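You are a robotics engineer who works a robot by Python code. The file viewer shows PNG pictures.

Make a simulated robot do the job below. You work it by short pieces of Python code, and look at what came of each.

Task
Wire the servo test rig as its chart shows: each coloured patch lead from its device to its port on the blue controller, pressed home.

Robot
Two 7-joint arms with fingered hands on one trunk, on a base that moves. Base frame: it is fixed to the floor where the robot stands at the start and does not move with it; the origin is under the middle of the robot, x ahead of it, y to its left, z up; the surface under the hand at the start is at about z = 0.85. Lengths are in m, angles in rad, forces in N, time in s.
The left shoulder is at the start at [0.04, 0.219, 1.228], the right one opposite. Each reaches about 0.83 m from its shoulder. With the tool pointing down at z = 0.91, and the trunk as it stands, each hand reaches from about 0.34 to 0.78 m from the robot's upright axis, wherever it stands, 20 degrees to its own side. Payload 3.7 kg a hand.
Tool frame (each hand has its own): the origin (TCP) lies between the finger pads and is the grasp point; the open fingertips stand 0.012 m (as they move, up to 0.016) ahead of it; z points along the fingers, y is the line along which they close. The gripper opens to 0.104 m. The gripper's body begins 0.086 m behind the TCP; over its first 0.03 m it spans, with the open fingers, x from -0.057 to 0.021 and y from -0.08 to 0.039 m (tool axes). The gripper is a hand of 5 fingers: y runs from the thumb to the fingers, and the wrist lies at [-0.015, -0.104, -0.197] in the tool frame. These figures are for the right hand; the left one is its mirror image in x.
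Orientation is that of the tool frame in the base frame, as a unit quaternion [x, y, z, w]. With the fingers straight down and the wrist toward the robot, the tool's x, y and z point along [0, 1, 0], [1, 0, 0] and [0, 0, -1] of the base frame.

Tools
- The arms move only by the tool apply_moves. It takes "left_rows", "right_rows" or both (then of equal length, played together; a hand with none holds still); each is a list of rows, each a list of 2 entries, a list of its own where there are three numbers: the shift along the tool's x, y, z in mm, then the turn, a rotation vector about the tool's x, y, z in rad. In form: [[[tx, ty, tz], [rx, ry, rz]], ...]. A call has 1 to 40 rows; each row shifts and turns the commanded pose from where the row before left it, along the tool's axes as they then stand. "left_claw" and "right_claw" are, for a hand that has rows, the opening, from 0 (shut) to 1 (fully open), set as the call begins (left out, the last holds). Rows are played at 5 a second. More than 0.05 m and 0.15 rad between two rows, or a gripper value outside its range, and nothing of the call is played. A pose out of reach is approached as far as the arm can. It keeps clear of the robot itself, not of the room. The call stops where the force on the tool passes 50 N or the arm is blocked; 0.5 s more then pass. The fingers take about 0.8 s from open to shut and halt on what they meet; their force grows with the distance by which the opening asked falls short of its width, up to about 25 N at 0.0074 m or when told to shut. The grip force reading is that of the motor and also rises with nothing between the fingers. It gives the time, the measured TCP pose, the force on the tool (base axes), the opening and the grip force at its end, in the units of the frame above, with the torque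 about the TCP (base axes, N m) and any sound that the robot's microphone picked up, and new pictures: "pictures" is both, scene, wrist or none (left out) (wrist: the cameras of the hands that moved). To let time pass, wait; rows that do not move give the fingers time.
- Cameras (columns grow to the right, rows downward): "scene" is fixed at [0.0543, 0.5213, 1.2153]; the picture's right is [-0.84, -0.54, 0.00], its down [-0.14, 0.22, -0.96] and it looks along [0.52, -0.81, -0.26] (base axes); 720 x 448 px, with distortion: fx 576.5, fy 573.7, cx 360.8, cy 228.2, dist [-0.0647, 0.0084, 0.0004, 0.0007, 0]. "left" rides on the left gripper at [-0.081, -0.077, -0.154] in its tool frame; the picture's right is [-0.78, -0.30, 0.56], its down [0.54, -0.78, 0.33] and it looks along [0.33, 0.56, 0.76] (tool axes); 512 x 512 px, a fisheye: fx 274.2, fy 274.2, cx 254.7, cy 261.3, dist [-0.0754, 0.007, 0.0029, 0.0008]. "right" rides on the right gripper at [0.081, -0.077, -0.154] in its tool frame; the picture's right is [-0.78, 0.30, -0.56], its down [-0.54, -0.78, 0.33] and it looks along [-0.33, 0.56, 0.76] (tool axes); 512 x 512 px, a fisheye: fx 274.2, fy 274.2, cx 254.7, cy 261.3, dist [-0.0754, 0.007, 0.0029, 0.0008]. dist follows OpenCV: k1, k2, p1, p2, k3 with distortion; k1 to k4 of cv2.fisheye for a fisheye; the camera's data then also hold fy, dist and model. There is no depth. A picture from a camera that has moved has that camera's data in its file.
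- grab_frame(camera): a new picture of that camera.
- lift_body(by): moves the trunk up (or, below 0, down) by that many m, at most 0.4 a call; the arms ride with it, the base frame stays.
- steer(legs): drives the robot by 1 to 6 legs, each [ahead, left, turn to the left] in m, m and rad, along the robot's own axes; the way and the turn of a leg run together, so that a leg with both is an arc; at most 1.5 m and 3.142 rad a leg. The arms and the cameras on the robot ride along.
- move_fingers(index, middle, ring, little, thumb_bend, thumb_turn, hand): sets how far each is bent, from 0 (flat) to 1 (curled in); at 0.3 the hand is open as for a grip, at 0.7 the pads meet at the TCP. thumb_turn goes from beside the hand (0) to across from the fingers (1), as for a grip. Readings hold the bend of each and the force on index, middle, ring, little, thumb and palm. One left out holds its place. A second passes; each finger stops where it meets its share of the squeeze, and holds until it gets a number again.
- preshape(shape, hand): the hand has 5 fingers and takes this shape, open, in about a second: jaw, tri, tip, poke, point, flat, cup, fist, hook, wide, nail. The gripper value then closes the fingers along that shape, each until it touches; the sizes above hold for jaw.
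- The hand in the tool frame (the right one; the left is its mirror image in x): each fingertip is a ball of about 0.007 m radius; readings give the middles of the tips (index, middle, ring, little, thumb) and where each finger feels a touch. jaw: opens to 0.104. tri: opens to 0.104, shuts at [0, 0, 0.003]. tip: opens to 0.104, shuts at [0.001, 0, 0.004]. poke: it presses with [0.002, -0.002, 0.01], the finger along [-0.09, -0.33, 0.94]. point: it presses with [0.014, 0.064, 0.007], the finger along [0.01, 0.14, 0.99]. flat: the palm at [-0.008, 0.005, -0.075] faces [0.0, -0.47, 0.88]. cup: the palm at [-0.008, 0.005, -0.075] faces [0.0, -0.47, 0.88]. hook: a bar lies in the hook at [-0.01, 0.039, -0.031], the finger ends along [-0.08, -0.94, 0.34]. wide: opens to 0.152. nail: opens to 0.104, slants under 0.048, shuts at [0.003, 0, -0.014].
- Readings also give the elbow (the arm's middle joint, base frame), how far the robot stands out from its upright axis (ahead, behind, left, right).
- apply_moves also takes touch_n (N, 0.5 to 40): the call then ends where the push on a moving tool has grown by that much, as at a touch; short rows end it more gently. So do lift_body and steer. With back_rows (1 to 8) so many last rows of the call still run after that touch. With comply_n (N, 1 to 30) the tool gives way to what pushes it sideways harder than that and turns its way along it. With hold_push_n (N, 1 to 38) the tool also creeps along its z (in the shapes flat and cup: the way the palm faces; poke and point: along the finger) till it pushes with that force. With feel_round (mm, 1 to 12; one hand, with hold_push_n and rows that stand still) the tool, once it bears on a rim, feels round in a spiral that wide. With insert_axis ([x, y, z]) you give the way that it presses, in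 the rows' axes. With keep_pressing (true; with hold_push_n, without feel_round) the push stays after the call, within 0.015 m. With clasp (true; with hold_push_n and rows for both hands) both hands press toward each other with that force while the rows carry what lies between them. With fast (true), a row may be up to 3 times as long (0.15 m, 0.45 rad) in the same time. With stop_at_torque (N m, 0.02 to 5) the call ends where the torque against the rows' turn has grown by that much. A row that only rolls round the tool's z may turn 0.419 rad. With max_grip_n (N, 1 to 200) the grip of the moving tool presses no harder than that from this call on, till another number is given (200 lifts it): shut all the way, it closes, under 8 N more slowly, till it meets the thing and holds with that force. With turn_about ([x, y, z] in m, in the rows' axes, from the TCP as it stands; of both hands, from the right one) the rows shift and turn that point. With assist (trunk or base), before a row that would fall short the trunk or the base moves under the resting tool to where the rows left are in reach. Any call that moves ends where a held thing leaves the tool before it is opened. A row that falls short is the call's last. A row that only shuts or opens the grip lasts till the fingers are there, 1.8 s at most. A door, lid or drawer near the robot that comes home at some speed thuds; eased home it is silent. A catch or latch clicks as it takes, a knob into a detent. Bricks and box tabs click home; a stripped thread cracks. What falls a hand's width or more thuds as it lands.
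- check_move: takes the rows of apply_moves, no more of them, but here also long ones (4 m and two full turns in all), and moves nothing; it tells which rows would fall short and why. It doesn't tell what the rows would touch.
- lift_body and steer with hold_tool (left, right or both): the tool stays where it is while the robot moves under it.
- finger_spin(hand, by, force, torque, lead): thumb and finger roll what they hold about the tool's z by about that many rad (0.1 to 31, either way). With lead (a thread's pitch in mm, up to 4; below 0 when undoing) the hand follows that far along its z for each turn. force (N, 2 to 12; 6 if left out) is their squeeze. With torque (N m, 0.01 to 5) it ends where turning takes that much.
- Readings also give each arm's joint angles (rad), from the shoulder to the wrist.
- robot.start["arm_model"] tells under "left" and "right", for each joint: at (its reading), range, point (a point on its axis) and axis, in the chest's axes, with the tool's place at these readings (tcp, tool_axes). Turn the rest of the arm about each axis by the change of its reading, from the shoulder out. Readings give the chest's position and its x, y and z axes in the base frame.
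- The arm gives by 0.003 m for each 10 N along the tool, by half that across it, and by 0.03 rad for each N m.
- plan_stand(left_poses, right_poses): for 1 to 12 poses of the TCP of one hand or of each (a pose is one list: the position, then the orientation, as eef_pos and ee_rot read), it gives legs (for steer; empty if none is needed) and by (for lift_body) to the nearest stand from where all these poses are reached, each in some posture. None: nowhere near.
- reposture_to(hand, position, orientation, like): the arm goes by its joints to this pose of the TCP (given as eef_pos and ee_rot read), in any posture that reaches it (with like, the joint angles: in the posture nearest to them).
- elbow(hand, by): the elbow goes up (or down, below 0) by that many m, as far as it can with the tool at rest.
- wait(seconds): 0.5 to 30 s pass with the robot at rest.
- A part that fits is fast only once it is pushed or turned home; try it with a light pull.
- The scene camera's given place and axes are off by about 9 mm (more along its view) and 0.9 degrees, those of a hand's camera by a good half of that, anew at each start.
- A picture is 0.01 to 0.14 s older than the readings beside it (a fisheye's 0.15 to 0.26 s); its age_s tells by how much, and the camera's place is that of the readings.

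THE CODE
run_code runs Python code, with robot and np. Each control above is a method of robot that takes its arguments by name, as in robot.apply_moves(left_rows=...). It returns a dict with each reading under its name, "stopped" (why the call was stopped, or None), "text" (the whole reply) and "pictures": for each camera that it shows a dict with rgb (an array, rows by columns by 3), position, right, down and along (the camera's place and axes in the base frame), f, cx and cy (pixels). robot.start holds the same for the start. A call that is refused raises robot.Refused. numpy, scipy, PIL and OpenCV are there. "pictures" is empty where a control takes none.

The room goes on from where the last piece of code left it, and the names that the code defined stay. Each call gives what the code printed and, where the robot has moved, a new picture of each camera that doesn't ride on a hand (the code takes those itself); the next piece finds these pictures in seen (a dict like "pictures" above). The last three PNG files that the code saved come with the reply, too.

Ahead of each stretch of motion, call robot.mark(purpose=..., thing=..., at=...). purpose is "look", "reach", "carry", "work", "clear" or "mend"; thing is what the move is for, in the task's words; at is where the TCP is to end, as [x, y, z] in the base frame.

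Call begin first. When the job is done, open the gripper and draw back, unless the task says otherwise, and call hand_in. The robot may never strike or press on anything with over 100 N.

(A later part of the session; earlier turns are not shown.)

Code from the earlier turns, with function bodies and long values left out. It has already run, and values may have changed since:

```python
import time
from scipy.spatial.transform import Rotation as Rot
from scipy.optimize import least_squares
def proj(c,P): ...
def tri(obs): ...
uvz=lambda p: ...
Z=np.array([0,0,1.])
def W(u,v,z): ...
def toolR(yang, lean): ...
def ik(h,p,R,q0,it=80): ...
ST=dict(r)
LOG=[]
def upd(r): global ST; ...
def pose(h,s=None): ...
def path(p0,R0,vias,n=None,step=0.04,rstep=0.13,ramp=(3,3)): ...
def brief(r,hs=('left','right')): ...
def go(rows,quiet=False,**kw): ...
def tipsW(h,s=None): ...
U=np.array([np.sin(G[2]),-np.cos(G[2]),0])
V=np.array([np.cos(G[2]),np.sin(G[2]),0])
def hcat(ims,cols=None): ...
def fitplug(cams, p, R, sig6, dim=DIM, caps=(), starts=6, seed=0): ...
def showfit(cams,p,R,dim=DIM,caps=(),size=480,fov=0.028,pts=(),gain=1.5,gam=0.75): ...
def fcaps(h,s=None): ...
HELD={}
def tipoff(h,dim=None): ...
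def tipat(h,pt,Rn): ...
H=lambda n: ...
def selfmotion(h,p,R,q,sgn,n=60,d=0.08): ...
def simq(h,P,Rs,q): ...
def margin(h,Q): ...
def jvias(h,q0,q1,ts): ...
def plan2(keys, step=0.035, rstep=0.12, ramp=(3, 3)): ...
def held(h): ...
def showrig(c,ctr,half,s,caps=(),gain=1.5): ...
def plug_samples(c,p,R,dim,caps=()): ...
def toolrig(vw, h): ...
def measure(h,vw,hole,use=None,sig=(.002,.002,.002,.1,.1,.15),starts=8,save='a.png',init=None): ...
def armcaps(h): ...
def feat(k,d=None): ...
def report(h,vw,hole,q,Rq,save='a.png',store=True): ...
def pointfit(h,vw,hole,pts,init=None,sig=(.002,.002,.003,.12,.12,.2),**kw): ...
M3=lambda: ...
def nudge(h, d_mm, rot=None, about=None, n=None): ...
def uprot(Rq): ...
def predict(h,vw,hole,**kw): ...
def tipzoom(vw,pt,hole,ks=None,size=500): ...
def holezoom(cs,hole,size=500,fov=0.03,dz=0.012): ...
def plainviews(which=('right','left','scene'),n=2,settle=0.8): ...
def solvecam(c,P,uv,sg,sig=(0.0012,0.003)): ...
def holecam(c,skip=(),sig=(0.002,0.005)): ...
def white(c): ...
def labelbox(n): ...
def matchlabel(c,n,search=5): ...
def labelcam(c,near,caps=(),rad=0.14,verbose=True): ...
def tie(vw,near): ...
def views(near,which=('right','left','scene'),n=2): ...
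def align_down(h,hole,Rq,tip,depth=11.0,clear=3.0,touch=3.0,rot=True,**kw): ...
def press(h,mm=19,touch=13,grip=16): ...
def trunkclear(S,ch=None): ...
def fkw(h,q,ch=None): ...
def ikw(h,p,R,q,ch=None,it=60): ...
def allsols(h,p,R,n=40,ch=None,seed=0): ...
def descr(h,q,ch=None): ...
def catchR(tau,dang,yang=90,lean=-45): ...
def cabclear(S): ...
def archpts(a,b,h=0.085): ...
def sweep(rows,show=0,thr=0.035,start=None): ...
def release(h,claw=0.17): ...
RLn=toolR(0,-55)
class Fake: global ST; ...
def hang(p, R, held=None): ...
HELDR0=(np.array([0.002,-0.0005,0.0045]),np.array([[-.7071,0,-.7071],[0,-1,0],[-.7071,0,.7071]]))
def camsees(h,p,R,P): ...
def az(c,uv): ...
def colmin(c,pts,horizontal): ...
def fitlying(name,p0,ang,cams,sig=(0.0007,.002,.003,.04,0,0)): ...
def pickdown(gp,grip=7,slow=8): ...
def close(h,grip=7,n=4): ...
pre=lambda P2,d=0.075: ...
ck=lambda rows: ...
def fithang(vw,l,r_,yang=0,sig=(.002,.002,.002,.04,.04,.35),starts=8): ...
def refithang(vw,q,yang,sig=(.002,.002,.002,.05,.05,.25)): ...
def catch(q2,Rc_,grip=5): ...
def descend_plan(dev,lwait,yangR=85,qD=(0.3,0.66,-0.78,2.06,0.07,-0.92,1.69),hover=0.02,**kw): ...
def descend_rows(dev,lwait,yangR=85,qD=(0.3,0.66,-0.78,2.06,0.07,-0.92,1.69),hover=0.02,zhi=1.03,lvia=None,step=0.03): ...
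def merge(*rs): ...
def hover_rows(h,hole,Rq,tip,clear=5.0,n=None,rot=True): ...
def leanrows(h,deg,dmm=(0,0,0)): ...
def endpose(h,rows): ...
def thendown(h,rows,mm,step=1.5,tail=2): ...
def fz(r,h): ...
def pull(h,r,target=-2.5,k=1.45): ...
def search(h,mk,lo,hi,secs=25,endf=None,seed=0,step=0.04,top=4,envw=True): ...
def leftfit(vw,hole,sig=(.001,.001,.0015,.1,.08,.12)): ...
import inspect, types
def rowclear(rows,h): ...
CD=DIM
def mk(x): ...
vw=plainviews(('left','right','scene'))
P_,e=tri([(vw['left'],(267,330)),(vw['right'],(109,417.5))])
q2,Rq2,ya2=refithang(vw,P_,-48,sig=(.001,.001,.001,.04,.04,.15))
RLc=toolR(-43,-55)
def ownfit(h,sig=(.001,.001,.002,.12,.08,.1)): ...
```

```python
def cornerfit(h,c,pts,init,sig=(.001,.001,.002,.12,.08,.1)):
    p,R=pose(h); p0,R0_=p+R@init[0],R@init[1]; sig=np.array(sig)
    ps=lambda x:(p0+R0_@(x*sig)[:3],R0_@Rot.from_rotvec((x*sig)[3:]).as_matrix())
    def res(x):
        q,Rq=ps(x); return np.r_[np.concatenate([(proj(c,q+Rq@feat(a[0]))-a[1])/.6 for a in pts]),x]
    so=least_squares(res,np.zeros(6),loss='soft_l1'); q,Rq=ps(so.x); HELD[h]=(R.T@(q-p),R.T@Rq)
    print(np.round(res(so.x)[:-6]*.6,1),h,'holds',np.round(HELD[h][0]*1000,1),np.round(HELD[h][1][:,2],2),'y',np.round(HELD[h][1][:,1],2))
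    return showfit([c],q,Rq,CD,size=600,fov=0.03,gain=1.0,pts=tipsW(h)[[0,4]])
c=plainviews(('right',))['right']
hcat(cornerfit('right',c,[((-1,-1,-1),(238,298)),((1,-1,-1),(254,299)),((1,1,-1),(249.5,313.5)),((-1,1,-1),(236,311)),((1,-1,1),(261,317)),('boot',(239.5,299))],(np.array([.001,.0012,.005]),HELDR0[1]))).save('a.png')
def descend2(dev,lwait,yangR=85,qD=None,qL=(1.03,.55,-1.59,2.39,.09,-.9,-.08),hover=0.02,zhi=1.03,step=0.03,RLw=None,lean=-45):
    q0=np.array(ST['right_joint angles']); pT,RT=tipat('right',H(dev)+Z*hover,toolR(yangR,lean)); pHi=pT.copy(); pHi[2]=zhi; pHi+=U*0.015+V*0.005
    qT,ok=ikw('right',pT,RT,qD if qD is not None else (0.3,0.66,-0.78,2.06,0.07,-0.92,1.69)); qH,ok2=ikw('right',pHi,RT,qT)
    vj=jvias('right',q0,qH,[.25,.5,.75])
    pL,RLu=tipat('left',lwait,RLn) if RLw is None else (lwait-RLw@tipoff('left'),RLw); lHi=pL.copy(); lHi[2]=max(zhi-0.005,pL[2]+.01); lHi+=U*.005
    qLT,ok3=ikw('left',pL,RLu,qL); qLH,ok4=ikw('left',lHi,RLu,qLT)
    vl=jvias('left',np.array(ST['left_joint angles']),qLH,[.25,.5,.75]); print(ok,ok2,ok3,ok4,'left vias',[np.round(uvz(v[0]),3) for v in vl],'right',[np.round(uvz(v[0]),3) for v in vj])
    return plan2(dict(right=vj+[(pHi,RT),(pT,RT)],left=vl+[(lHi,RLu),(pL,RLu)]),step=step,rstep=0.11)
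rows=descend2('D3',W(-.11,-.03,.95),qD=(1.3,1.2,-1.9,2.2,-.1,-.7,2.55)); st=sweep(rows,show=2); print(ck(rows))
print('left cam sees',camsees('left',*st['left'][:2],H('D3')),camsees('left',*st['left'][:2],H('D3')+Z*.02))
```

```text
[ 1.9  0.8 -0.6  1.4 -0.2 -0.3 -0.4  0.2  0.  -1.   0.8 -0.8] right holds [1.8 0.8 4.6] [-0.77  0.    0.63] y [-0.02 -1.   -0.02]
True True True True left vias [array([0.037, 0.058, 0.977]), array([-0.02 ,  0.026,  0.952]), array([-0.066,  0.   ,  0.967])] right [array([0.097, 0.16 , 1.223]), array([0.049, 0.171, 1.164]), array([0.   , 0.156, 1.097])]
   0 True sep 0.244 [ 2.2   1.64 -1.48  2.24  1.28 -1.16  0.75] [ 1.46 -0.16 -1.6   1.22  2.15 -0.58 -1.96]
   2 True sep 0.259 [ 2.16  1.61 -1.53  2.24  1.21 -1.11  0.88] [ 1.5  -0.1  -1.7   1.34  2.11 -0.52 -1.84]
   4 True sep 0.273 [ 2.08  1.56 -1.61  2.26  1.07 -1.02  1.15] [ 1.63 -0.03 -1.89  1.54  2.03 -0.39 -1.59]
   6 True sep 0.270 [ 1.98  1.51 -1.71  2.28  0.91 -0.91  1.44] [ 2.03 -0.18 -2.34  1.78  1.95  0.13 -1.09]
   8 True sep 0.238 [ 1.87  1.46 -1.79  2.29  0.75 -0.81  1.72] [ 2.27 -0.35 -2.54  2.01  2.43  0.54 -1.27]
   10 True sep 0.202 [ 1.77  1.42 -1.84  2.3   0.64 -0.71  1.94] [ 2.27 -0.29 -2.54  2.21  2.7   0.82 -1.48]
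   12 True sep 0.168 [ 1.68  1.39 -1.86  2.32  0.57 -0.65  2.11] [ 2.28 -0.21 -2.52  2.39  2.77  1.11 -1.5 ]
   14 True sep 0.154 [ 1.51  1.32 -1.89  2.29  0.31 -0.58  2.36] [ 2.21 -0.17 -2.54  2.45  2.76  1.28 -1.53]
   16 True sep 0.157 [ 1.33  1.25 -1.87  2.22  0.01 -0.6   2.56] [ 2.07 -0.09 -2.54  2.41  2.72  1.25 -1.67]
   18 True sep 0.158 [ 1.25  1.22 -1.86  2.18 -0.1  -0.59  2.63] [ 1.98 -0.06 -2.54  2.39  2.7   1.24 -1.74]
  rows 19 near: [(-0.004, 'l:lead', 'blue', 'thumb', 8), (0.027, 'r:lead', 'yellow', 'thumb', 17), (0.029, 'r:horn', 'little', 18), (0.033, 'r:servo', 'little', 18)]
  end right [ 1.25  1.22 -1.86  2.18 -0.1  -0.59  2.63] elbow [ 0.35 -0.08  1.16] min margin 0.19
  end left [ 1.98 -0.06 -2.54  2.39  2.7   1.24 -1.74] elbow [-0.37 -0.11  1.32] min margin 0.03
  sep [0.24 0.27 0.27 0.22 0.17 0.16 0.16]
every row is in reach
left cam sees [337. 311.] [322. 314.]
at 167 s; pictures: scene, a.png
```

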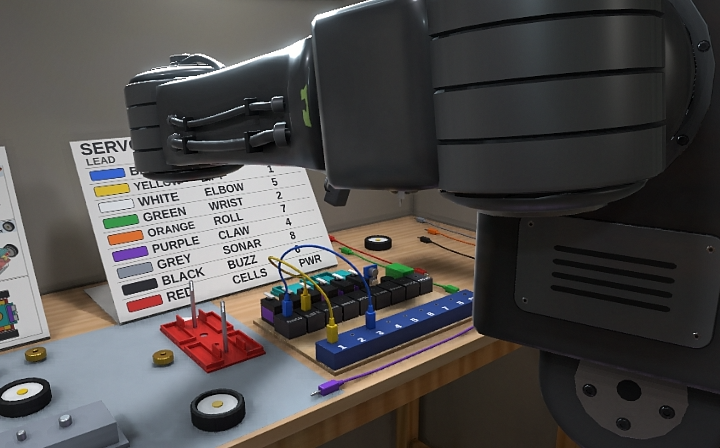

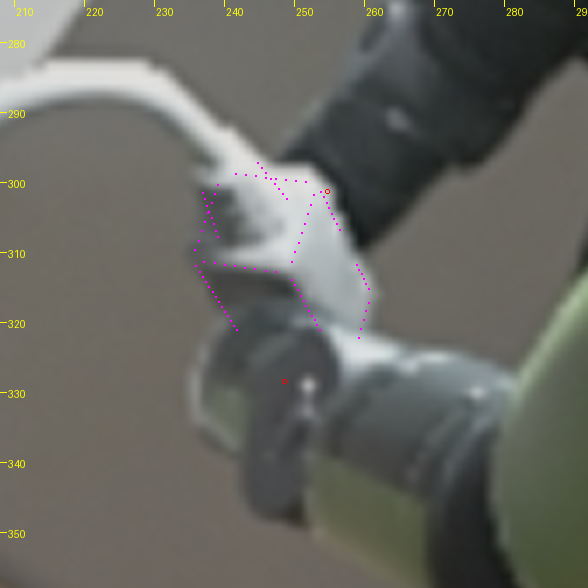

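```python
def descend3(dev,lwait,lv,yangR=85,qD=None,hover=0.02,zhi=1.03,step=0.03,RLw=None,lean=-45,ts=(.25,.5,.75)):
    q0=np.array(ST['right_joint angles']); pT,RT=tipat('right',H(dev)+Z*hover,toolR(yangR,lean)); pHi=pT.copy(); pHi[2]=zhi; pHi+=U*0.015+V*0.005
    qT,ok=ikw('right',pT,RT,qD if qD is not None else (0.3,0.66,-0.78,2.06,0.07,-0.92,1.69)); qH,ok2=ikw('right',pHi,RT,qT)
    vj=jvias('right',q0,qH,ts)
    pL,RLu=tipat('left',lwait,RLn) if RLw is None else (lwait-RLw@tipoff('left'),RLw); lHi=pL.copy(); lHi[2]=max(zhi-0.005,pL[2]+.01); lHi+=U*.005
    return plan2(dict(right=vj+[(pHi,RT),(pT,RT)],left=lv+[(lHi,RLu),(pL,RLu)]),step=step,rstep=0.11)
qDw=(1.3,1.2,-1.9,2.2,-.1,-.7,2.55)
for lv in ([(W(.08,.075,1.05),toolR(-15,-55)),(W(.04,.04,1.05),toolR(3,-55)),(W(-.03,.0,1.04),toolR(3,-55))],
           [(W(.075,.07,1.05),toolR(-20,-52)),(W(.03,.03,1.05),toolR(0,-52)),(W(-.04,-.005,1.04),toolR(0,-55))]):
    rows=descend3('D3',W(-.11,-.03,.95),lv,qD=qDw); st=sweep(rows,show=3); print(ck(rows))
```

```text
0 True sep 0.238 [ 2.2   1.64 -1.48  2.23  1.28 -1.16  0.75] [ 1.48 -0.16 -1.61  1.22  2.14 -0.54 -1.92]
   3 True sep 0.211 [ 2.15  1.6  -1.54  2.24  1.18 -1.1   0.93] [ 1.94 -0.24 -2.08  1.49  2.07  0.05 -1.2 ]
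   5 False sep 0.193 [ 2.09  1.57 -1.6   2.26  1.08 -1.03  1.12] [ 2.21 -0.37 -2.23  1.67  2.83  0.35 -1.54]
   6 False sep 0.186 [ 2.05  1.55 -1.64  2.27  1.03 -0.99  1.23] [ 2.28 -0.37 -2.26  1.75  2.83  0.44 -1.43]
   7 False sep 0.179 [ 2.01  1.53 -1.68  2.27  0.96 -0.94  1.35] [ 2.37 -0.37 -2.3   1.83  2.83  0.5  -1.31]
   8 False sep 0.173 [ 1.96  1.5  -1.72  2.28  0.87 -0.89  1.5 ] [ 2.46 -0.37 -2.34  1.92  2.83  0.54 -1.19]
   9 False sep 0.170 [ 1.9   1.47 -1.76  2.29  0.79 -0.84  1.64] [ 2.54 -0.37 -2.36  2.01  2.83  0.58 -1.13]
   10 False sep 0.169 [ 1.85  1.45 -1.8   2.3   0.72 -0.79  1.77] [ 2.58 -0.37 -2.39  2.11  2.83  0.66 -1.12]
   11 False sep 0.168 [ 1.79  1.43 -1.83  2.3   0.66 -0.73  1.89] [ 2.57 -0.37 -2.42  2.21  2.83  0.8  -1.15]
   12 False sep 0.166 [ 1.74  1.41 -1.85  2.31  0.62 -0.69  2.  ] [ 2.53 -0.37 -2.47  2.32  2.83  0.99 -1.19]
   13 False sep 0.162 [ 1.68  1.39 -1.86  2.33  0.57 -0.65  2.11] [ 2.47 -0.37 -2.52  2.41  2.83  1.18 -1.25]
   15 True sep 0.154 [ 1.51  1.33 -1.89  2.29  0.31 -0.58  2.36] [ 2.16 -0.13 -2.54  2.44  2.73  1.25 -1.58]
   18 True sep 0.157 [ 1.27  1.23 -1.87  2.2  -0.07 -0.6   2.61] [ 2.   -0.06 -2.54  2.39  2.71  1.24 -1.73]
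   19 True sep 0.158 [ 1.25  1.22 -1.86  2.18 -0.1  -0.59  2.63] [ 1.98 -0.06 -2.54  2.39  2.7   1.24 -1.74]
  rows 20 near: [(0.027, 'r:lead', 'yellow', 'thumb', 18), (0.029, 'r:horn', 'little', 19), (0.032, 'l:lead', 'yellow', 'thumb', 19), (0.033, 'r:servo', 'little', 19)]
  end right [ 1.25  1.22 -1.86  2.18 -0.1  -0.59  2.63] elbow [ 0.35 -0.08  1.16] min margin 0.19
  end left [ 1.98 -0.06 -2.54  2.39  2.7   1.24 -1.74] elbow [-0.37 -0.11  1.32] min margin 0.03
  sep [0.24 0.21 0.19 0.17 0.17 0.15 0.16]
every row is in reach
   0 True sep 0.236 [ 2.2   1.64 -1.48  2.24  1.28 -1.16  0.75] [ 1.48 -0.16 -1.61  1.23  2.14 -0.55 -1.92]
   3 True sep 0.207 [ 2.13  1.59 -1.56  2.25  1.15 -1.08  0.98] [ 1.92 -0.2  -2.03  1.51  2.05 -0.02 -1.21]
   6 False sep 0.188 [ 2.04  1.54 -1.66  2.27  1.   -0.98  1.28] [ 2.34 -0.37 -2.26  1.79  2.83  0.4  -1.36]
   7 False sep 0.185 [ 2.    1.52 -1.69  2.28  0.93 -0.93  1.39] [ 2.43 -0.37 -2.3   1.88  2.83  0.47 -1.24]
   8 False sep 0.181 [ 1.94  1.49 -1.73  2.28  0.86 -0.88  1.53] [ 2.52 -0.37 -2.33  1.98  2.83  0.53 -1.15]
   9 False sep 0.178 [ 1.89  1.47 -1.77  2.29  0.78 -0.83  1.66] [ 2.57 -0.37 -2.36  2.07  2.83  0.61 -1.13]
   10 False sep 0.176 [ 1.84  1.45 -1.8   2.3   0.7  -0.78  1.79] [ 2.59 -0.37 -2.39  2.17  2.83  0.72 -1.15]
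   11 False sep 0.174 [ 1.78  1.42 -1.83  2.3   0.65 -0.73  1.91] [ 2.56 -0.37 -2.43  2.26  2.83  0.87 -1.19]
   12 False sep 0.169 [ 1.73  1.41 -1.85  2.31  0.62 -0.68  2.02] [ 2.52 -0.37 -2.48  2.36  2.83  1.05 -1.23]
   15 True sep 0.154 [ 1.5   1.32 -1.89  2.28  0.3  -0.58  2.37] [ 2.16 -0.13 -2.54  2.44  2.74  1.26 -1.58]
   18 True sep 0.157 [ 1.27  1.23 -1.86  2.2  -0.07 -0.6   2.61] [ 2.   -0.06 -2.54  2.39  2.71  1.24 -1.73]
   19 True sep 0.158 [ 1.25  1.22 -1.86  2.18 -0.1  -0.59  2.63] [ 1.98 -0.06 -2.54  2.39  2.7   1.24 -1.74]
  rows 20 near: [(0.027, 'r:lead', 'yellow', 'thumb', 18), (0.029, 'r:horn', 'little', 19), (0.032, 'l:lead', 'yellow', 'thumb', 19), (0.033, 'r:servo', 'little', 19)]
  end right [ 1.25  1.22 -1.86  2.18 -0.1  -0.59  2.63] elbow [ 0.35 -0.08  1.16] min margin 0.19
  end left [ 1.98 -0.06 -2.54  2.39  2.7   1.24 -1.74] elbow [-0.37 -0.11  1.32] min margin 0.03
  sep [0.24 0.21 0.19 0.18 0.17 0.15 0.16]
every row is in reach
at 167 s; pictures: scene
```

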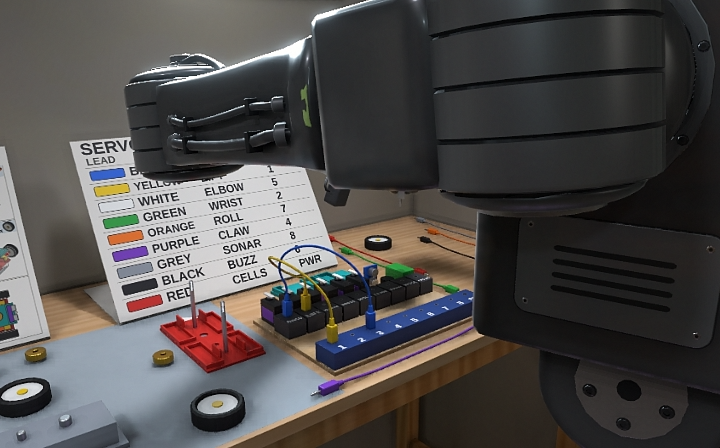

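```python
lw=W(-.11,-.03,.95); pL,RLu=tipat('left',lw,RLn); lHi=pL.copy(); lHi[2]=1.025; lHi+=U*.005
def mkl(x): return [(W(x[0],x[1],x[2]),toolR(x[3],x[4])),(W(x[5],x[6],x[7]),toolR(x[8],x[9])),(W(-.04,-.015,1.04),toolR(0,-55))]
rs=np.random.RandomState(1); lo=np.array([.03,.03,1.03,-45,-70,0,-.02,1.03,-25,-70]); hi=np.array([.1,.1,1.09,-15,-35,.08,.05,1.09,10,-35]); res=[]; t0=time.time(); q0=np.array(ST['left_joint angles'])
while time.time()-t0<25:
    x=rs.uniform(lo,hi) if len(res)<25 or rs.rand()<.3 else np.clip(max(res,key=lambda a:a[0])[1]+rs.randn(10)*(hi-lo)*.12,lo,hi)
    P,Rs=path(*pose('left'),mkl(x),step=.03,ramp=(0,0)); Q,ok=simq('left',P,Rs,q0)
    if not ok: continue
    res.append((min(-Q[:,5].max(),.55)*10-len(P)*.2+min(margin('left',Q).min(),.15)*10-Q[-1,0]*2,x,Q[:,5].max(),len(P),Q[-1]))
res.sort(key=lambda a:-a[0])
for a in res[:4]: print(np.round(a[0],2),np.round(a[1],3),np.round(a[2],2),a[3],np.round(a[4],2))
rows=descend3('D3',lw,mkl(res[0][1]),qD=qDw); st=sweep(rows,show=2); print(ck(rows))
```

```text
-4.88 [  0.091   0.058   1.04  -34.355 -37.281   0.051   0.013   1.054   6.379 -35.928] -0.14 12 [ 2.07 -0.05 -2.08  2.27  0.22 -0.93  0.96]
-4.9 [  0.075   0.095   1.034 -36.696 -37.827   0.061   0.022   1.08    6.362 -35.955] -0.16 13 [ 2.12 -0.07 -2.1   2.27  0.2  -0.92  1.02]
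-4.92 [  0.099   0.091   1.046 -43.857 -35.909   0.045   0.018   1.039   6.937 -36.484] -0.17 14 [ 2.07 -0.05 -2.08  2.27  0.22 -0.93  0.95]
-5.3 [  0.096   0.06    1.073 -27.891 -35.831   0.014   0.032   1.051   9.692 -57.652] -0.09 13 [ 1.95  0.01 -2.    2.27  0.27 -0.97  0.78]
   0 True sep 0.236 [ 2.2   1.64 -1.49  2.24  1.27 -1.16  0.76] [ 1.48 -0.17 -1.6   1.21  2.16 -0.58 -1.93]
   2 True sep 0.220 [ 2.15  1.61 -1.54  2.25  1.18 -1.09  0.92] [ 1.59 -0.18 -1.69  1.28  2.16 -0.56 -1.7 ]
   4 True sep 0.209 [ 2.08  1.57 -1.61  2.26  1.07 -1.03  1.14] [ 1.75 -0.21 -1.78  1.34  2.19 -0.55 -1.38]
   6 True sep 0.203 [ 2.05  1.55 -1.64  2.27  1.01 -1.    1.26] [ 1.93 -0.25 -1.9   1.43  2.19 -0.42 -1.03]
   8 True sep 0.199 [ 2.02  1.53 -1.67  2.28  0.97 -0.97  1.33] [ 2.18 -0.32 -2.06  1.54  2.22 -0.22 -0.65]
   10 True sep 0.194 [ 1.99  1.52 -1.7   2.28  0.92 -0.93  1.41] [ 2.35 -0.37 -2.1   1.68  1.25 -0.2   0.6 ]
   12 True sep 0.190 [ 1.92  1.49 -1.75  2.28  0.83 -0.86  1.57] [ 2.2  -0.25 -1.96  1.91  0.77 -0.65  0.87]
   14 True sep 0.186 [ 1.84  1.45 -1.8   2.3   0.7  -0.78  1.79] [ 2.12 -0.11 -2.03  2.18  0.38 -0.86  0.95]
   16 True sep 0.175 [ 1.73  1.41 -1.85  2.31  0.62 -0.69  2.01] [ 1.99  0.07 -2.16  2.38 -0.01 -1.01  0.98]
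   18 True sep 0.157 [ 1.6   1.36 -1.88  2.32  0.46 -0.6   2.24] [ 1.87  0.23 -2.25  2.45 -0.26 -1.05  1.01]
   20 True sep 0.154 [ 1.4   1.28 -1.88  2.25  0.13 -0.59  2.48] [ 1.8   0.24 -2.29  2.42 -0.35 -1.07  1.01]
   22 True sep 0.157 [ 1.27  1.23 -1.86  2.2  -0.07 -0.6   2.6 ] [ 1.75  0.23 -2.33  2.39 -0.39 -1.08  1.01]
   23 True sep 0.158 [ 1.25  1.22 -1.86  2.18 -0.1  -0.59  2.63] [ 1.74  0.22 -2.33  2.39 -0.4  -1.08  1.01]
  rows 24 near: [(0.027, 'r:lead', 'yellow', 'thumb', 22), (0.029, 'r:horn', 'little', 23), (0.032, 'l:lead', 'yellow', 'thumb', 23), (0.033, 'r:servo', 'little', 23)]
  end right [ 1.25  1.22 -1.86  2.18 -0.1  -0.59  2.63] elbow [ 0.35 -0.08  1.16] min margin 0.19
  end left [ 1.74  0.22 -2.33  2.39 -0.4  -1.08  1.01] elbow [-0.46 -0.12  1.25] min margin 0.03
  sep [0.24 0.21 0.2  0.2  0.19 0.18 0.16 0.16]
every row is in reach
at 167 s; pictures: scene
```

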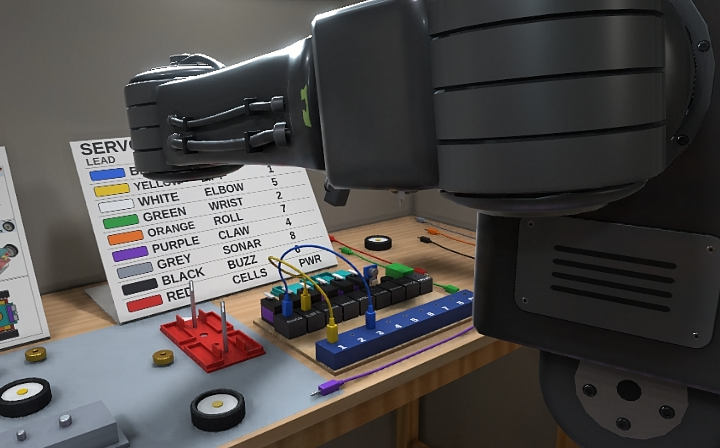

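```python
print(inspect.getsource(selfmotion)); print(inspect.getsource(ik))
pl0,Rl0=pose('left')
def tst(vias,q0,show=False):
    P,Rs=path(pl0,Rl0,vias,step=.03,ramp=(0,0)); Q,ok=simq('left',P,Rs,q0)
    if show: print(np.round(Q,2))
    print(ok,len(P),'q6max %.2f'%Q[:,5].max(),np.round(Q[-1],2),'margin %.2f'%margin('left',Q).min())
tst([(W(.056,.086,1.04),toolR(-45,-55)),(W(.068,.014,1.043),RLn)],q0,True)
tst([(W(.0,.05,1.05),toolR(-43,-55)),(W(-.05,-.01,1.04),RLn)],q0)
tst([(W(.02,.06,1.08),toolR(-43,-55)),(W(-.05,-.01,1.08),RLn)],q0)
for sg in(1,-1):
    o=selfmotion('left',pl0,Rl0,q0,sg,n=12)
    print(sg,type(o),len(o))
    for qq in o[1::3]:
        print('  ',np.round(qq,2),np.round(uvz(fkw('left',qq)[2][3]),3)); tst([(W(.04,.05,1.05),toolR(-22,-50)),(W(-.04,-.015,1.04),RLn)],qq)
```

```text
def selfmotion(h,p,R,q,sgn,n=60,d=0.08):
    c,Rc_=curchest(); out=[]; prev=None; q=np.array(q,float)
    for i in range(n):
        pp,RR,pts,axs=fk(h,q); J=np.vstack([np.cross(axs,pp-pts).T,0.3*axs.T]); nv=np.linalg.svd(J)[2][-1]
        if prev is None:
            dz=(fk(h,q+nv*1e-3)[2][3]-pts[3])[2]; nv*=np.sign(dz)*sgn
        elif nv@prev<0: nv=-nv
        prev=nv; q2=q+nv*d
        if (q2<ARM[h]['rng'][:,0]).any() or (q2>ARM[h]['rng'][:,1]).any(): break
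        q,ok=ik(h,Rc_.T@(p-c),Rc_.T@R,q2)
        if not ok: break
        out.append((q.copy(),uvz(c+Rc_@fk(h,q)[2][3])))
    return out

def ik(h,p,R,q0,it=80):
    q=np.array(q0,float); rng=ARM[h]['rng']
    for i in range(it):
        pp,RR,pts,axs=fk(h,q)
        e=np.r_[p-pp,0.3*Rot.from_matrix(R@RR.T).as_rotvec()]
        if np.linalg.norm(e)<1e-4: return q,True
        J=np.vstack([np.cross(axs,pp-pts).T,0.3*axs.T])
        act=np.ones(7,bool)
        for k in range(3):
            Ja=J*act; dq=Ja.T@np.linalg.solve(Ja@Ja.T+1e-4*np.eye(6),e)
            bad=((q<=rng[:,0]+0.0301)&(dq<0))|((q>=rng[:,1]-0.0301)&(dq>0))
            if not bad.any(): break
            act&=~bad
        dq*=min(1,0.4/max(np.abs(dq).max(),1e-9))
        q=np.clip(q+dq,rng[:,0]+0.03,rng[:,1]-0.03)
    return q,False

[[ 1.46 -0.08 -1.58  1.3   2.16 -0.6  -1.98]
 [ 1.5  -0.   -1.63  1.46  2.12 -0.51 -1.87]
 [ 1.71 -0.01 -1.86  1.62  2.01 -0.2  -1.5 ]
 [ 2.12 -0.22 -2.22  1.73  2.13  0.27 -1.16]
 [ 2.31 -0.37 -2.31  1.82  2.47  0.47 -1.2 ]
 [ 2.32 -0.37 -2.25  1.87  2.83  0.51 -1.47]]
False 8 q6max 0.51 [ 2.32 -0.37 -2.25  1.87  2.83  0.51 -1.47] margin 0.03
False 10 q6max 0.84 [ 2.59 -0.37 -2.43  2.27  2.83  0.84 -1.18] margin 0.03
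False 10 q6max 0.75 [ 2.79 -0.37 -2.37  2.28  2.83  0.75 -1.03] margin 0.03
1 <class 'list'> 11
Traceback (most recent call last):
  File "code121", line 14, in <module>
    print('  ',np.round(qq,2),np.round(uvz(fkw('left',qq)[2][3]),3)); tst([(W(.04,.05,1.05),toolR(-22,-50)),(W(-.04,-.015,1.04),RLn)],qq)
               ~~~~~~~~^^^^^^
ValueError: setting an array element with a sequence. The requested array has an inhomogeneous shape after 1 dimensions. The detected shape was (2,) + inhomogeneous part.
at 167 s; pictures: none, as the robot has not moved
```

```python
def tst(vias,q0,show=0,f=1):
    P,Rs=path(pl0,Rl0,vias,step=.03/f,rstep=.13/f,ramp=(0,0)); Q,ok=simq('left',P,Rs,q0)
    if show: print(np.round(Q[::show],2))
    print(ok,len(P),'q6max %.2f'%Q[:,5].max(),np.round(Q[-1],2),'margin %.2f'%margin('left',Q).min())
tst([(W(.056,.086,1.04),toolR(-45,-55)),(W(.068,.014,1.043),RLn)],q0,6,6)
o=selfmotion('left',pl0,Rl0,q0,-1,n=20)
for qq,el in o[1::3]:
    print('  ',np.round(qq,2),np.round(el,3))
    for f in(1,3): tst([(W(.04,.05,1.05),toolR(-22,-50)),(W(-.04,-.015,1.04),RLn)],qq,0,f)
for l in LOG[-8:]: print(l['time'],l['left_joint angles'],np.round(uvz(np.array(l['left_elbow'])),3))
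```

```text
[[ 1.46 -0.15 -1.58  1.21  2.16 -0.59 -1.98]
 [ 1.46 -0.06 -1.58  1.33  2.16 -0.6  -1.98]
 [ 1.54  0.01 -1.67  1.5   2.1  -0.45 -1.8 ]
 [ 1.8  -0.04 -1.94  1.65  2.03 -0.09 -1.43]
 [ 2.13 -0.23 -2.22  1.76  2.31  0.29 -1.3 ]
 [ 2.31 -0.37 -2.29  1.83  2.6   0.47 -1.3 ]]
False 47 q6max 0.51 [ 2.31 -0.37 -2.25  1.87  2.83  0.51 -1.48] margin 0.03
   [ 1.4  -0.17 -1.51  1.19  2.04 -0.64 -1.93] [-0.332 -0.09   1.16 ]
False 7 q6max 0.71 [ 2.56 -0.37 -2.36  2.16  2.83  0.71 -1.22] margin 0.03
False 20 q6max 0.66 [ 2.53 -0.37 -2.34  2.11  2.83  0.66 -1.24] margin 0.03
   [ 1.32 -0.18 -1.4   1.19  1.88 -0.72 -1.88] [-0.328 -0.095  1.137]
True 7 q6max -0.44 [ 1.39  0.15 -1.62  2.27  0.36 -1.17  0.11] margin 0.25
True 20 q6max -0.45 [ 1.34  0.16 -1.58  2.27  0.36 -1.19  0.05] margin 0.25
   [ 1.23 -0.2  -1.28  1.19  1.72 -0.82 -1.85] [-0.32  -0.101  1.114]
True 7 q6max -0.65 [ 1.22  0.15 -1.5   2.27  0.36 -1.23 -0.07] margin 0.25
True 20 q6max -0.68 [ 1.15  0.15 -1.45  2.27  0.36 -1.26 -0.15] margin 0.24
   [ 1.14 -0.24 -1.15  1.19  1.57 -0.92 -1.84] [-0.308 -0.109  1.091]
True 7 q6max -0.83 [ 1.03  0.13 -1.36  2.27  0.34 -1.3  -0.28] margin 0.25
True 20 q6max -0.84 [ 0.97  0.11 -1.32  2.27  0.33 -1.32 -0.34] margin 0.20
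   [ 1.05 -0.28 -1.02  1.19  1.43 -1.02 -1.85] [-0.292 -0.119  1.071]
True 7 q6max -0.98 [ 0.84  0.07 -1.24  2.27  0.31 -1.37 -0.47] margin 0.21
True 20 q6max -0.99 [ 0.8   0.06 -1.21  2.27  0.3  -1.38 -0.52] margin 0.15
   [ 0.97 -0.34 -0.89  1.19  1.29 -1.12 -1.87] [-0.273 -0.131  1.054]
True 7 q6max -1.11 [ 0.67  0.   -1.13  2.27  0.27 -1.43 -0.67] margin 0.14
True 20 q6max -1.11 [ 0.64 -0.01 -1.11  2.27  0.26 -1.44 -0.71] margin 0.09
   [ 0.93 -0.37 -0.82  1.19  1.22 -1.18 -1.89] [-0.261 -0.137  1.047]
True 7 q6max -1.17 [ 0.59 -0.04 -1.07  2.27  0.24 -1.45 -0.77] margin 0.10
True 20 q6max -1.17 [ 0.56 -0.05 -1.06  2.27  0.23 -1.46 -0.8 ] margin 0.06
143.6 [0.937, 0.539, -1.651, 2.147, 0.028, -0.707, -0.094] [-0.524 -0.231  1.043]
148.7 [1.258, -0.134, -1.531, 1.944, 0.353, -1.182, -0.051] [-0.343 -0.101  1.114]
151.1 [1.258, -0.134, -1.531, 1.944, 0.353, -1.182, -0.051] [-0.343 -0.101  1.114]
153.2 [1.258, -0.134, -1.531, 1.944, 0.353, -1.182, -0.051] [-0.343 -0.101  1.114]
158.7 [1.264, -0.194, -1.52, 1.904, 0.356, -1.208, -0.044] [-0.322 -0.103  1.115]
163.4 [1.4, -0.169, -1.468, 1.089, 2.239, -0.86, -2.222] [-0.335 -0.092  1.161]
164.9 [1.459, -0.168, -1.587, 1.203, 2.157, -0.583, -1.97] [-0.337 -0.092  1.176]
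167.1 [1.459, -0.168, -1.585, 1.203, 2.157, -0.585, -1.972] [-0.337 -0.092  1.176]
at 167 s; pictures: none, as the robot has not moved
```

```python
robot.mark(purpose='carry',thing='white lead to the ELBOW socket',at=[float(x) for x in tipat('right',H('D3')+Z*.02,toolR(85,-45))[0]])
r=upd(robot.elbow(hand='left',by=-0.06)); brief(r)
lv=[(W(.07,.08,1.045),toolR(-32,-52)),(W(.025,.04,1.05),toolR(-15,-52)),(W(-.04,-.005,1.04),toolR(-3,-55))]
rows=descend3('D3',lw,lv,qD=qDw); st=sweep(rows,show=3); print(ck(rows))
```

```text
t 168.1 stopped: None
  > left_touch: [[-0.0019, 0.0048, 0.0039], -, -, -, [-0.0015, -0.0069, 0.0032]]
  > right_touch: [[0.0009, 0.0063, 0.0022], -, -, -, [0.0009, -0.0041, 0.003]]
  left uvz [0.0959 0.1089 1.0362] F [-0.3 -0.1  0.5] T [-0.03 -0.02 -0.03] open 0.0042 grip 4.5 ff [5.8, 0.0, 0.0, 0.0, 5.7, 0.0] 
     q [1.243, -0.195, -1.295, 1.201, 1.737, -0.798, -1.843] elbow [-0.324 -0.101  1.116] tips [-0.0013, 0.009, 0.0051] [0.0, -0.0132, 0.0029]
  right uvz [0.1419 0.129  1.2719] F [-1.2 -0.3  0.1] T [ 0.04 -0.02 -0.03] open 0.01 grip 8.7 ff [7.5, 0.0, 0.0, 0.1, 7.5, 0.1] 
     q [2.21, 1.642, -1.47, 2.241, 1.288, -1.176, 0.737] elbow [ 0.407 -0.192  1.21 ] tips [0.001, 0.011, 0.0043] [-0.0001, -0.0099, 0.0017]
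   0 True sep 0.236 [ 2.2   1.65 -1.49  2.24  1.27 -1.15  0.77] [ 1.25 -0.19 -1.31  1.22  1.72 -0.78 -1.8 ]
   3 True sep 0.199 [ 2.09  1.58 -1.61  2.26  1.08 -1.03  1.11] [ 1.35 -0.07 -1.44  1.51  1.44 -0.64 -1.24]
   6 True sep 0.175 [ 1.95  1.5  -1.74  2.28  0.86 -0.87  1.52] [ 1.34  0.05 -1.47  1.92  0.74 -0.85 -0.39]
   9 True sep 0.175 [ 1.79  1.43 -1.84  2.3   0.65 -0.72  1.91] [ 1.21  0.2  -1.49  2.26  0.38 -1.14 -0.13]
   12 True sep 0.157 [ 1.6   1.37 -1.89  2.32  0.45 -0.59  2.25] [ 1.01  0.49 -1.51  2.45  0.09 -0.98 -0.06]
   15 True sep 0.155 [ 1.32  1.25 -1.88  2.22 -0.01 -0.59  2.57] [ 0.93  0.53 -1.55  2.4  -0.02 -0.89 -0.06]
   17 True sep 0.158 [ 1.25  1.22 -1.87  2.18 -0.12 -0.59  2.64] [ 0.91  0.54 -1.56  2.38 -0.05 -0.86 -0.06]
  rows 18 near: [(0.027, 'r:lead', 'yellow', 'thumb', 16), (0.029, 'r:horn', 'little', 17), (0.032, 'l:lead', 'yellow', 'thumb', 17), (0.033, 'r:servo', 'little', 17)]
  end right [ 1.25  1.22 -1.87  2.18 -0.12 -0.59  2.64] elbow [ 0.35 -0.08  1.17] min margin 0.18
  end left [ 0.91  0.54 -1.56  2.38 -0.05 -0.86 -0.06] elbow [-0.52 -0.23  1.04] min margin 0.06
  sep [0.24 0.2  0.18 0.18 0.16 0.16]
every row is in reach
at 169 s; pictures: scene
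```

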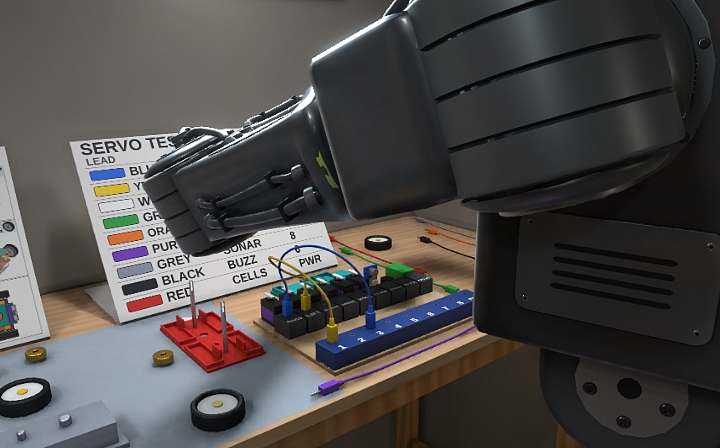

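```python
r=go(rows)
vw=views(H('D3'))
q,Rq,tip=predict('right',vw,'D3')
tipzoom(vw,tip,'D3').save('b.png')
```

```text
t 173.2 stopped: None
  > left_touch: [[-0.0013, 0.0043, 0.0042], -, -, -, [-0.0008, -0.007, 0.0038]]
  > right_touch: [[0.0004, 0.0063, 0.0032], -, -, -, [0.0003, -0.0052, 0.0034]]
  > left joints allow a turn about the tool's z of: [2.269, -1.745]
  > right joints allow a turn about the tool's z of: [2.793, -0.524]
  right uvz [-0.062   0.1109  0.9264] F [ 0.4  0.7 -1. ] T [0.02 0.04 0.  ] open 0.0095 grip 9.1 ff [7.4, 0.1, 0.1, 0.0, 7.5, 0.0] 
     q [1.218, 1.216, -1.827, 2.171, -0.096, -0.588, 2.609] elbow [ 0.345 -0.084  1.161] tips [0.0014, 0.0105, 0.0032] [-0.0008, -0.0103, 0.0035]
  left uvz [-0.1106 -0.0318  0.9797] F [0.4 0.  0.9] T [0.   0.02 0.  ] open 0.0052 grip 5.1 ff [5.9, 0.0, 0.1, 0.0, 6.1, 0.0] 
     q [0.942, 0.548, -1.595, 2.381, -0.07, -0.848, -0.014] elbow [-0.523 -0.23   1.046] tips [-0.0013, 0.009, 0.0051] [-0.0013, -0.0125, 0.0033]
Traceback (most recent call last):
  File "code55", line 61, in tie
    c=vw[k]; vw[k]=labelcam(c,near,[(a,b*0.8) for a,b in c['caps']])
                   ~~~~~~~~^^^^^^^^^^^^^^^^^^^^^^^^^^^^^^^^^^^^^^^^^
  File "code55", line 51, in labelcam
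    if np.linalg.norm(H(n)-near)>rad or (len(caps) and hidden_caps((H(n)-V*.016)[None],c['position'],caps)[0]): continue
                      ~^^^
  File "code31", line 66, in <lambda>
    H=lambda n:rigpt(G,n)
               ~~~~~^^^^^
  File "code5", line 35, in rigpt
    i=int(name[1:])-1
      ~~~^^^^^^^^^^
ValueError: invalid literal for int() with base 10: 'east_squares'
at 173 s; pictures: scene
```

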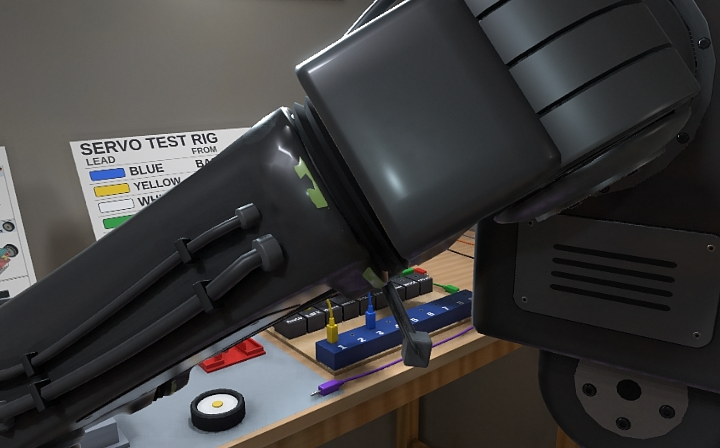

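```python
names=['C%d'%i for i in range(1,10)]+['D%d'%i for i in range(1,10)]
vw=views(H('D3'))
q,Rq,tip=predict('right',vw,'D3')
tipzoom(vw,tip,'D3').save('b.png')
```

```text
  cam [ 0.  -0.1  0.2 -0.3  1.6  3. ] C1(0.88 0.6,0.7 r0.5) C2(0.93 0.7,0.6 r0.5) C3(0.92 0.4,0.3 r0.1) D1(0.94 -0.3,0.2 r0.1) D2(0.89 -0.2,-0.1 r0.3) D3(0.81 -1.2,0.3 r1.1)
  cam [ 0.4 -0.2 -0.2  1.   0.7  0.9] C1(0.94 -0.7,-0.1 r0.5) C2(0.98 -0.7,0.3 r0.1) C3(0.99 -0.6,0.2 r0.2) C4(0.99 -0.6,0.6 r0.3) C5(0.96 -0.7,0.6 r0.3) D1(0.95 -0.4,0.3 r0.1) D3(0.92 -0.3,0.7 r0.4) D4(0.83 0.0,1.7 r1.5) D5(0.80 -0.6,-0.8 r1.1) D6(0.90 -0.7,-0.3 r0.6) D7(0.89 -0.8,-0.4 r0.8)
right axis [-0.002  0.004 -1.   ] | tip-hole mm [-3.2  3.6 20. ] | in tool [1.8 0.8 4.6] [-0.77  0.    0.63] y [-0.02 -1.   -0.02]
at 173 s; pictures: a.png, b.png
```

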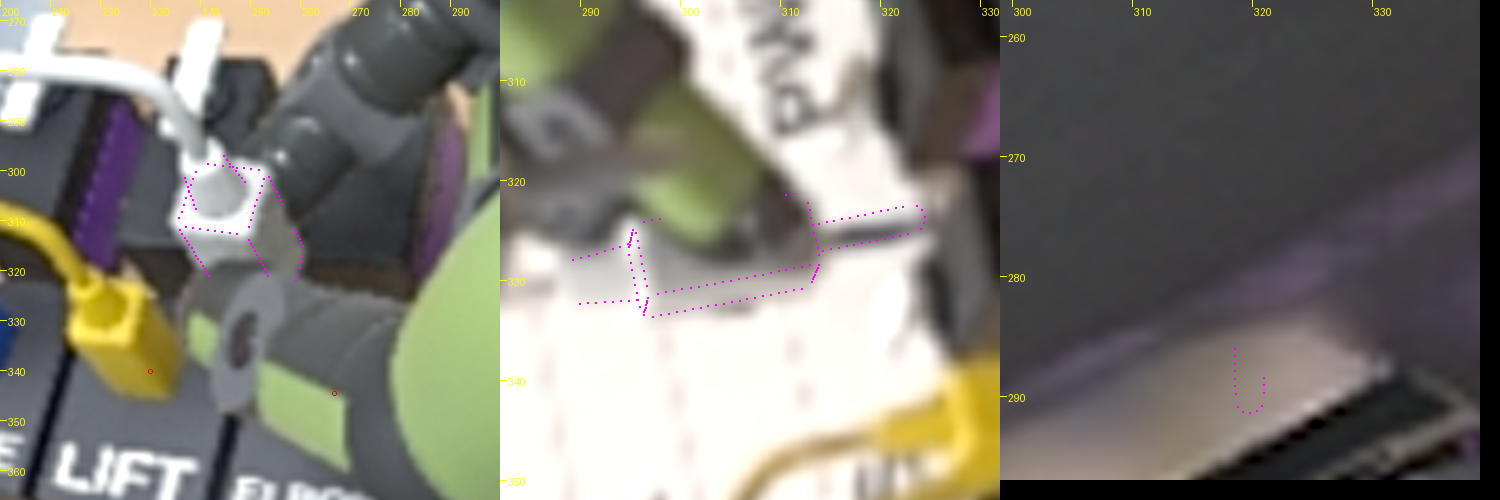

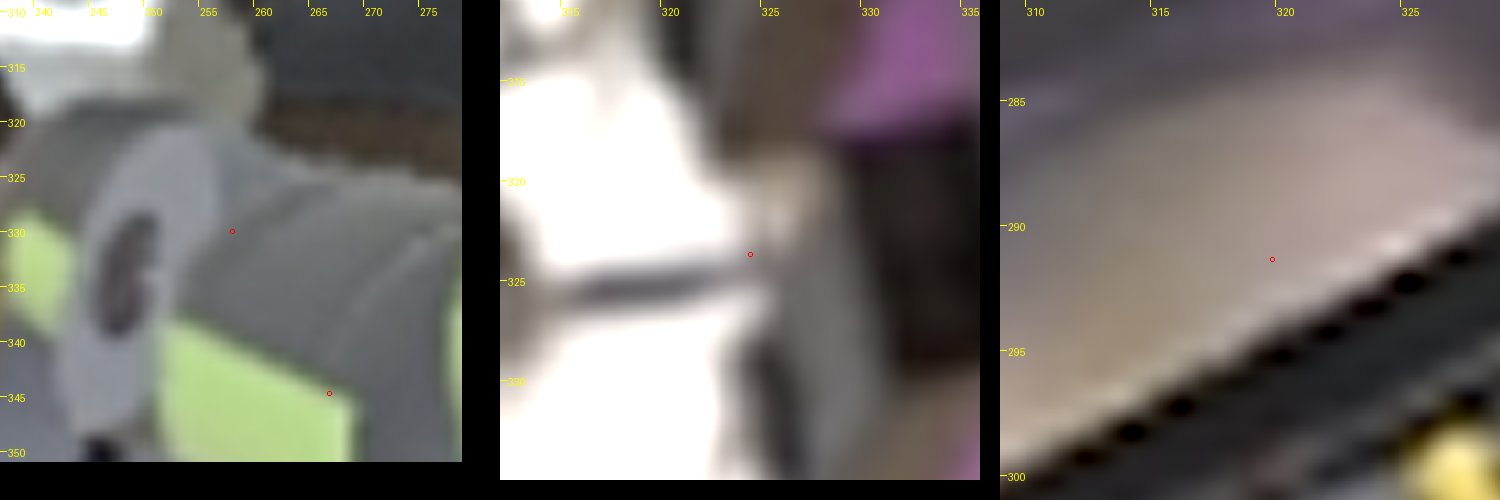

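```python
p_,R_=pose('right'); print('by arm',np.round(M3()@(p_+R_@tipoff('right')-H('D3'))*1000,1))
q,Rq,tip=pointfit('right',vw,'D3',[('left','tip',(323.3,324.3),.6),('left','neck',(313.5,325.8),.6),('right',(-1,-1,-1),(237.5,298.5),.8),('right',(1,-1,-1),(253,299.5),.8),('right',(1,1,-1),(249.5,313),.6),('right',(-1,1,-1),(234.5,310.5),.8),('right',(1,-1,1),(261,316.5),.8)],save=None)
robot.mark(purpose='work',thing='white plug into the ELBOW socket',at=[float(x) for x in pose('right')[0]-Z*.035])
r=go(hover_rows('right','D3',Rq,tip,clear=5),quiet=True)
vw=views(H('D3'))
q,Rq,tip=predict('right',vw,'D3')
tipzoom(vw,tip,'D3',ks=['left','scene']).save('b.png')
p_,R_=pose('right'); print('by arm',np.round(M3()@(p_+R_@tipoff('right')-H('D3'))*1000,1))
```

```text
by arm [-3.4  3.4 20.2]
resid [('l', 'tip', [(0.1), (-0.3)]), ('l', 'neck', [(-0.3), (0.3)]), ('r', (-1, -1, -1), [(1.9), (0.2)]), ('r', (1, -1, -1), [(-0.1), (0.5)]), ('r', (1, 1, -1), [(-0.5), (-0.4)]), ('r', (-1, 1, -1), [(0.7), (0.5)]), ('r', (1, -1, 1), [(-0.5), (-0.3)])]
right axis [ 0.003 -0.018 -1.   ] | tip-hole mm [-3.5  3.1 19.9] | in tool [2.  0.8 5. ] [-0.78 -0.02  0.63] y [-0.02 -1.   -0.06]
  cam [-0.5 -0.1  1.6  0.2  1.   1.7] C1(0.90 -0.1,1.6 r0.2) C2(0.93 0.6,1.7 r0.4) C3(0.92 0.7,1.7 r0.1) D1(0.93 -0.3,0.7 r0.2) D2(0.89 0.1,0.7 r0.1)
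  cam [ 0.9 -0.1 -0.8  0.4  2.3  0.2] C1(0.93 -1.8,-0.2 r0.2) C2(0.98 -1.9,0.2 r0.2) C3(0.98 -1.8,-0.1 r0.2) C4(0.99 -1.8,0.3 r0.1) C5(0.97 -1.6,0.4 r0.1) D1(0.95 -1.5,-0.2 r0.2) D2(0.73 -1.5,0.1 r0.1) D3(0.85 -1.5,0.1 r0.1) D4(0.86 -1.0,1.5 r1.5) D5(0.73 -1.8,-1.7 r1.9) D6(0.86 -1.4,0.2 r0.1) D7(0.89 -1.5,-0.1 r0.3)
right axis [ 0.003 -0.007 -1.   ] | tip-hole mm [ 1.4 -0.5  1.8] | in tool [2.  0.8 5. ] [-0.78 -0.02  0.63] y [-0.02 -1.   -0.06]
by arm [ 2.2 -1.5  2.8]
at 174 s; pictures: scene, a.png, b.png
```

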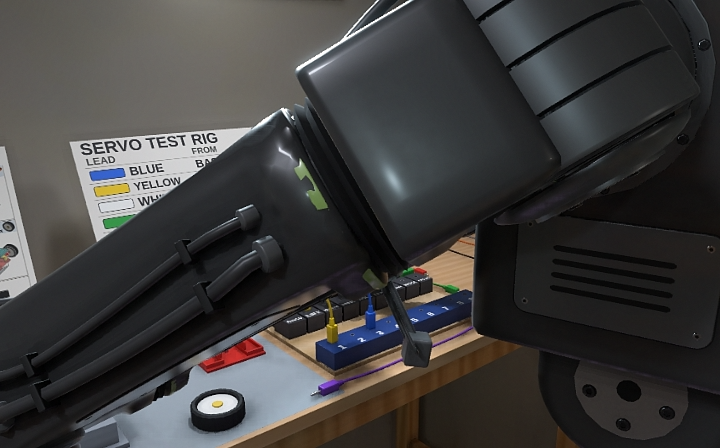

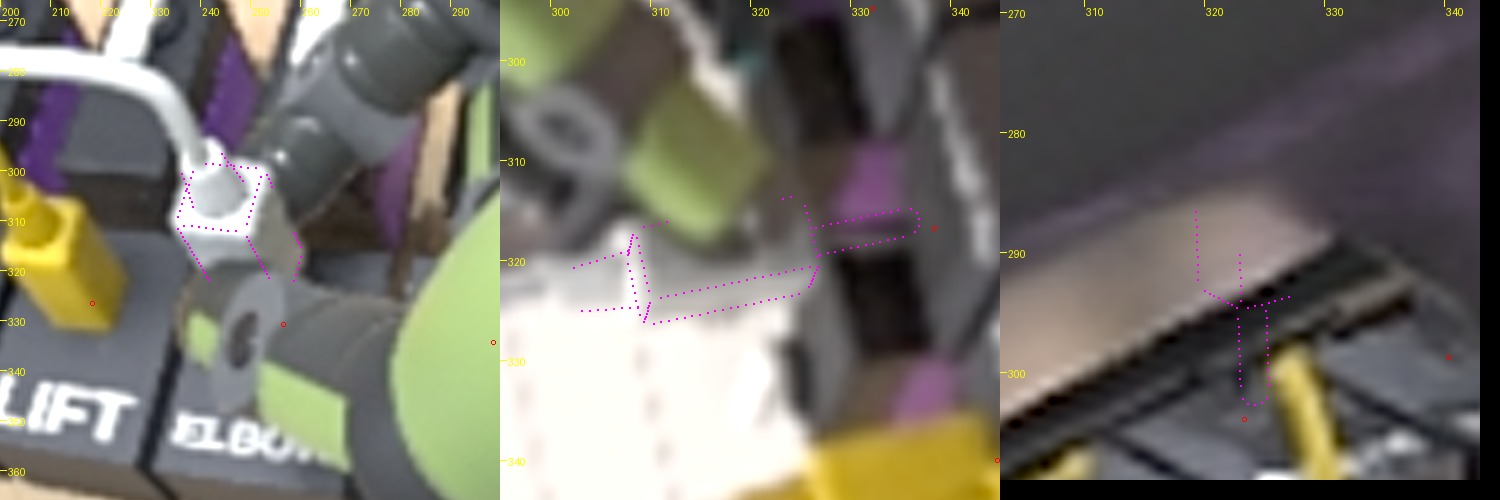

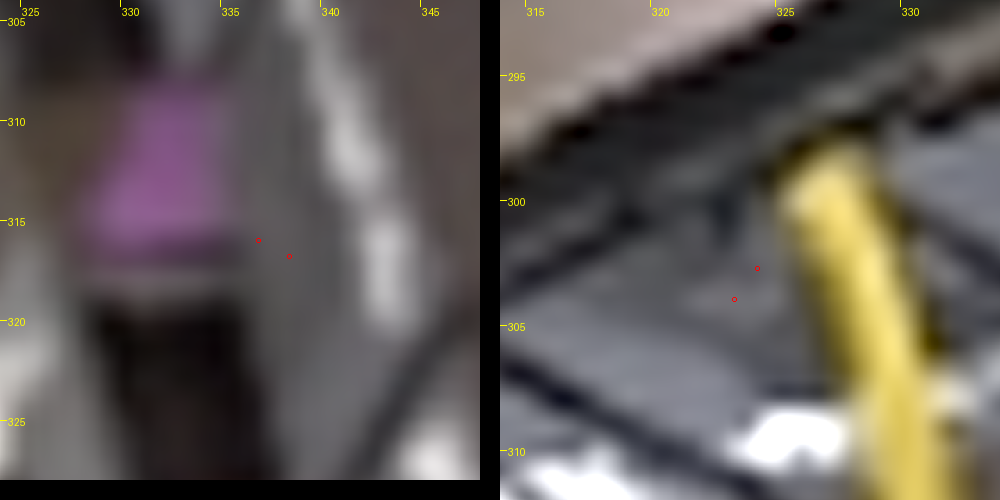

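```python
q,Rq,tip=pointfit('right',vw,'D3',[('left','tip',(335.3,317.1),.4),('left','neck',(326.3,318.5),.5),('scene','tip',(323.4,301.6),.35)],sig=(.002,.002,.002,.04,.04,.05),save=None,store=False)
r=align_down('right','D3',Rq,tip,depth=9,rot=False)
```

```text
resid [('l', 'tip', [(0.4), (-0.1)]), ('l', 'neck', [(-0.5), (0.4)]), ('s', 'tip', [(0.1), (-0.0)])]
right axis [-0.012  0.015 -1.   ] | tip-hole mm [0.9 0.9 1.7] | in tool [1.9 1.6 5.3] [-0.77 -0.    0.64] y [-0.04 -1.   -0.04]
t 177.1 stopped: None
  > left_touch: [[-0.001, 0.004, 0.0039], -, -, -, [-0.0007, -0.0067, 0.003]]
  > right_touch: [[0.0011, 0.0059, 0.0029], -, -, -, [0.0004, -0.005, 0.0022]]
  > right joints allow a turn about the tool's z of: [2.967, -0.349]
  right uvz [-0.0562  0.107   0.9029] F [1.3 0.4 1.2] T [-0.01  0.03  0.01] open 0.0094 grip 15.0 ff [8.8, 0.0, 0.0, 0.0, 8.5, 0.0] 
     q [1.145, 1.204, -1.834, 2.136, -0.257, -0.583, 2.717] elbow [ 0.346 -0.086  1.152] tips [0.0014, 0.0105, 0.0032] [0.0014, -0.0097, 0.002]
tip now (by arm) mm [ 1.8  2.1 -5.7]
at 177 s; pictures: scene
```

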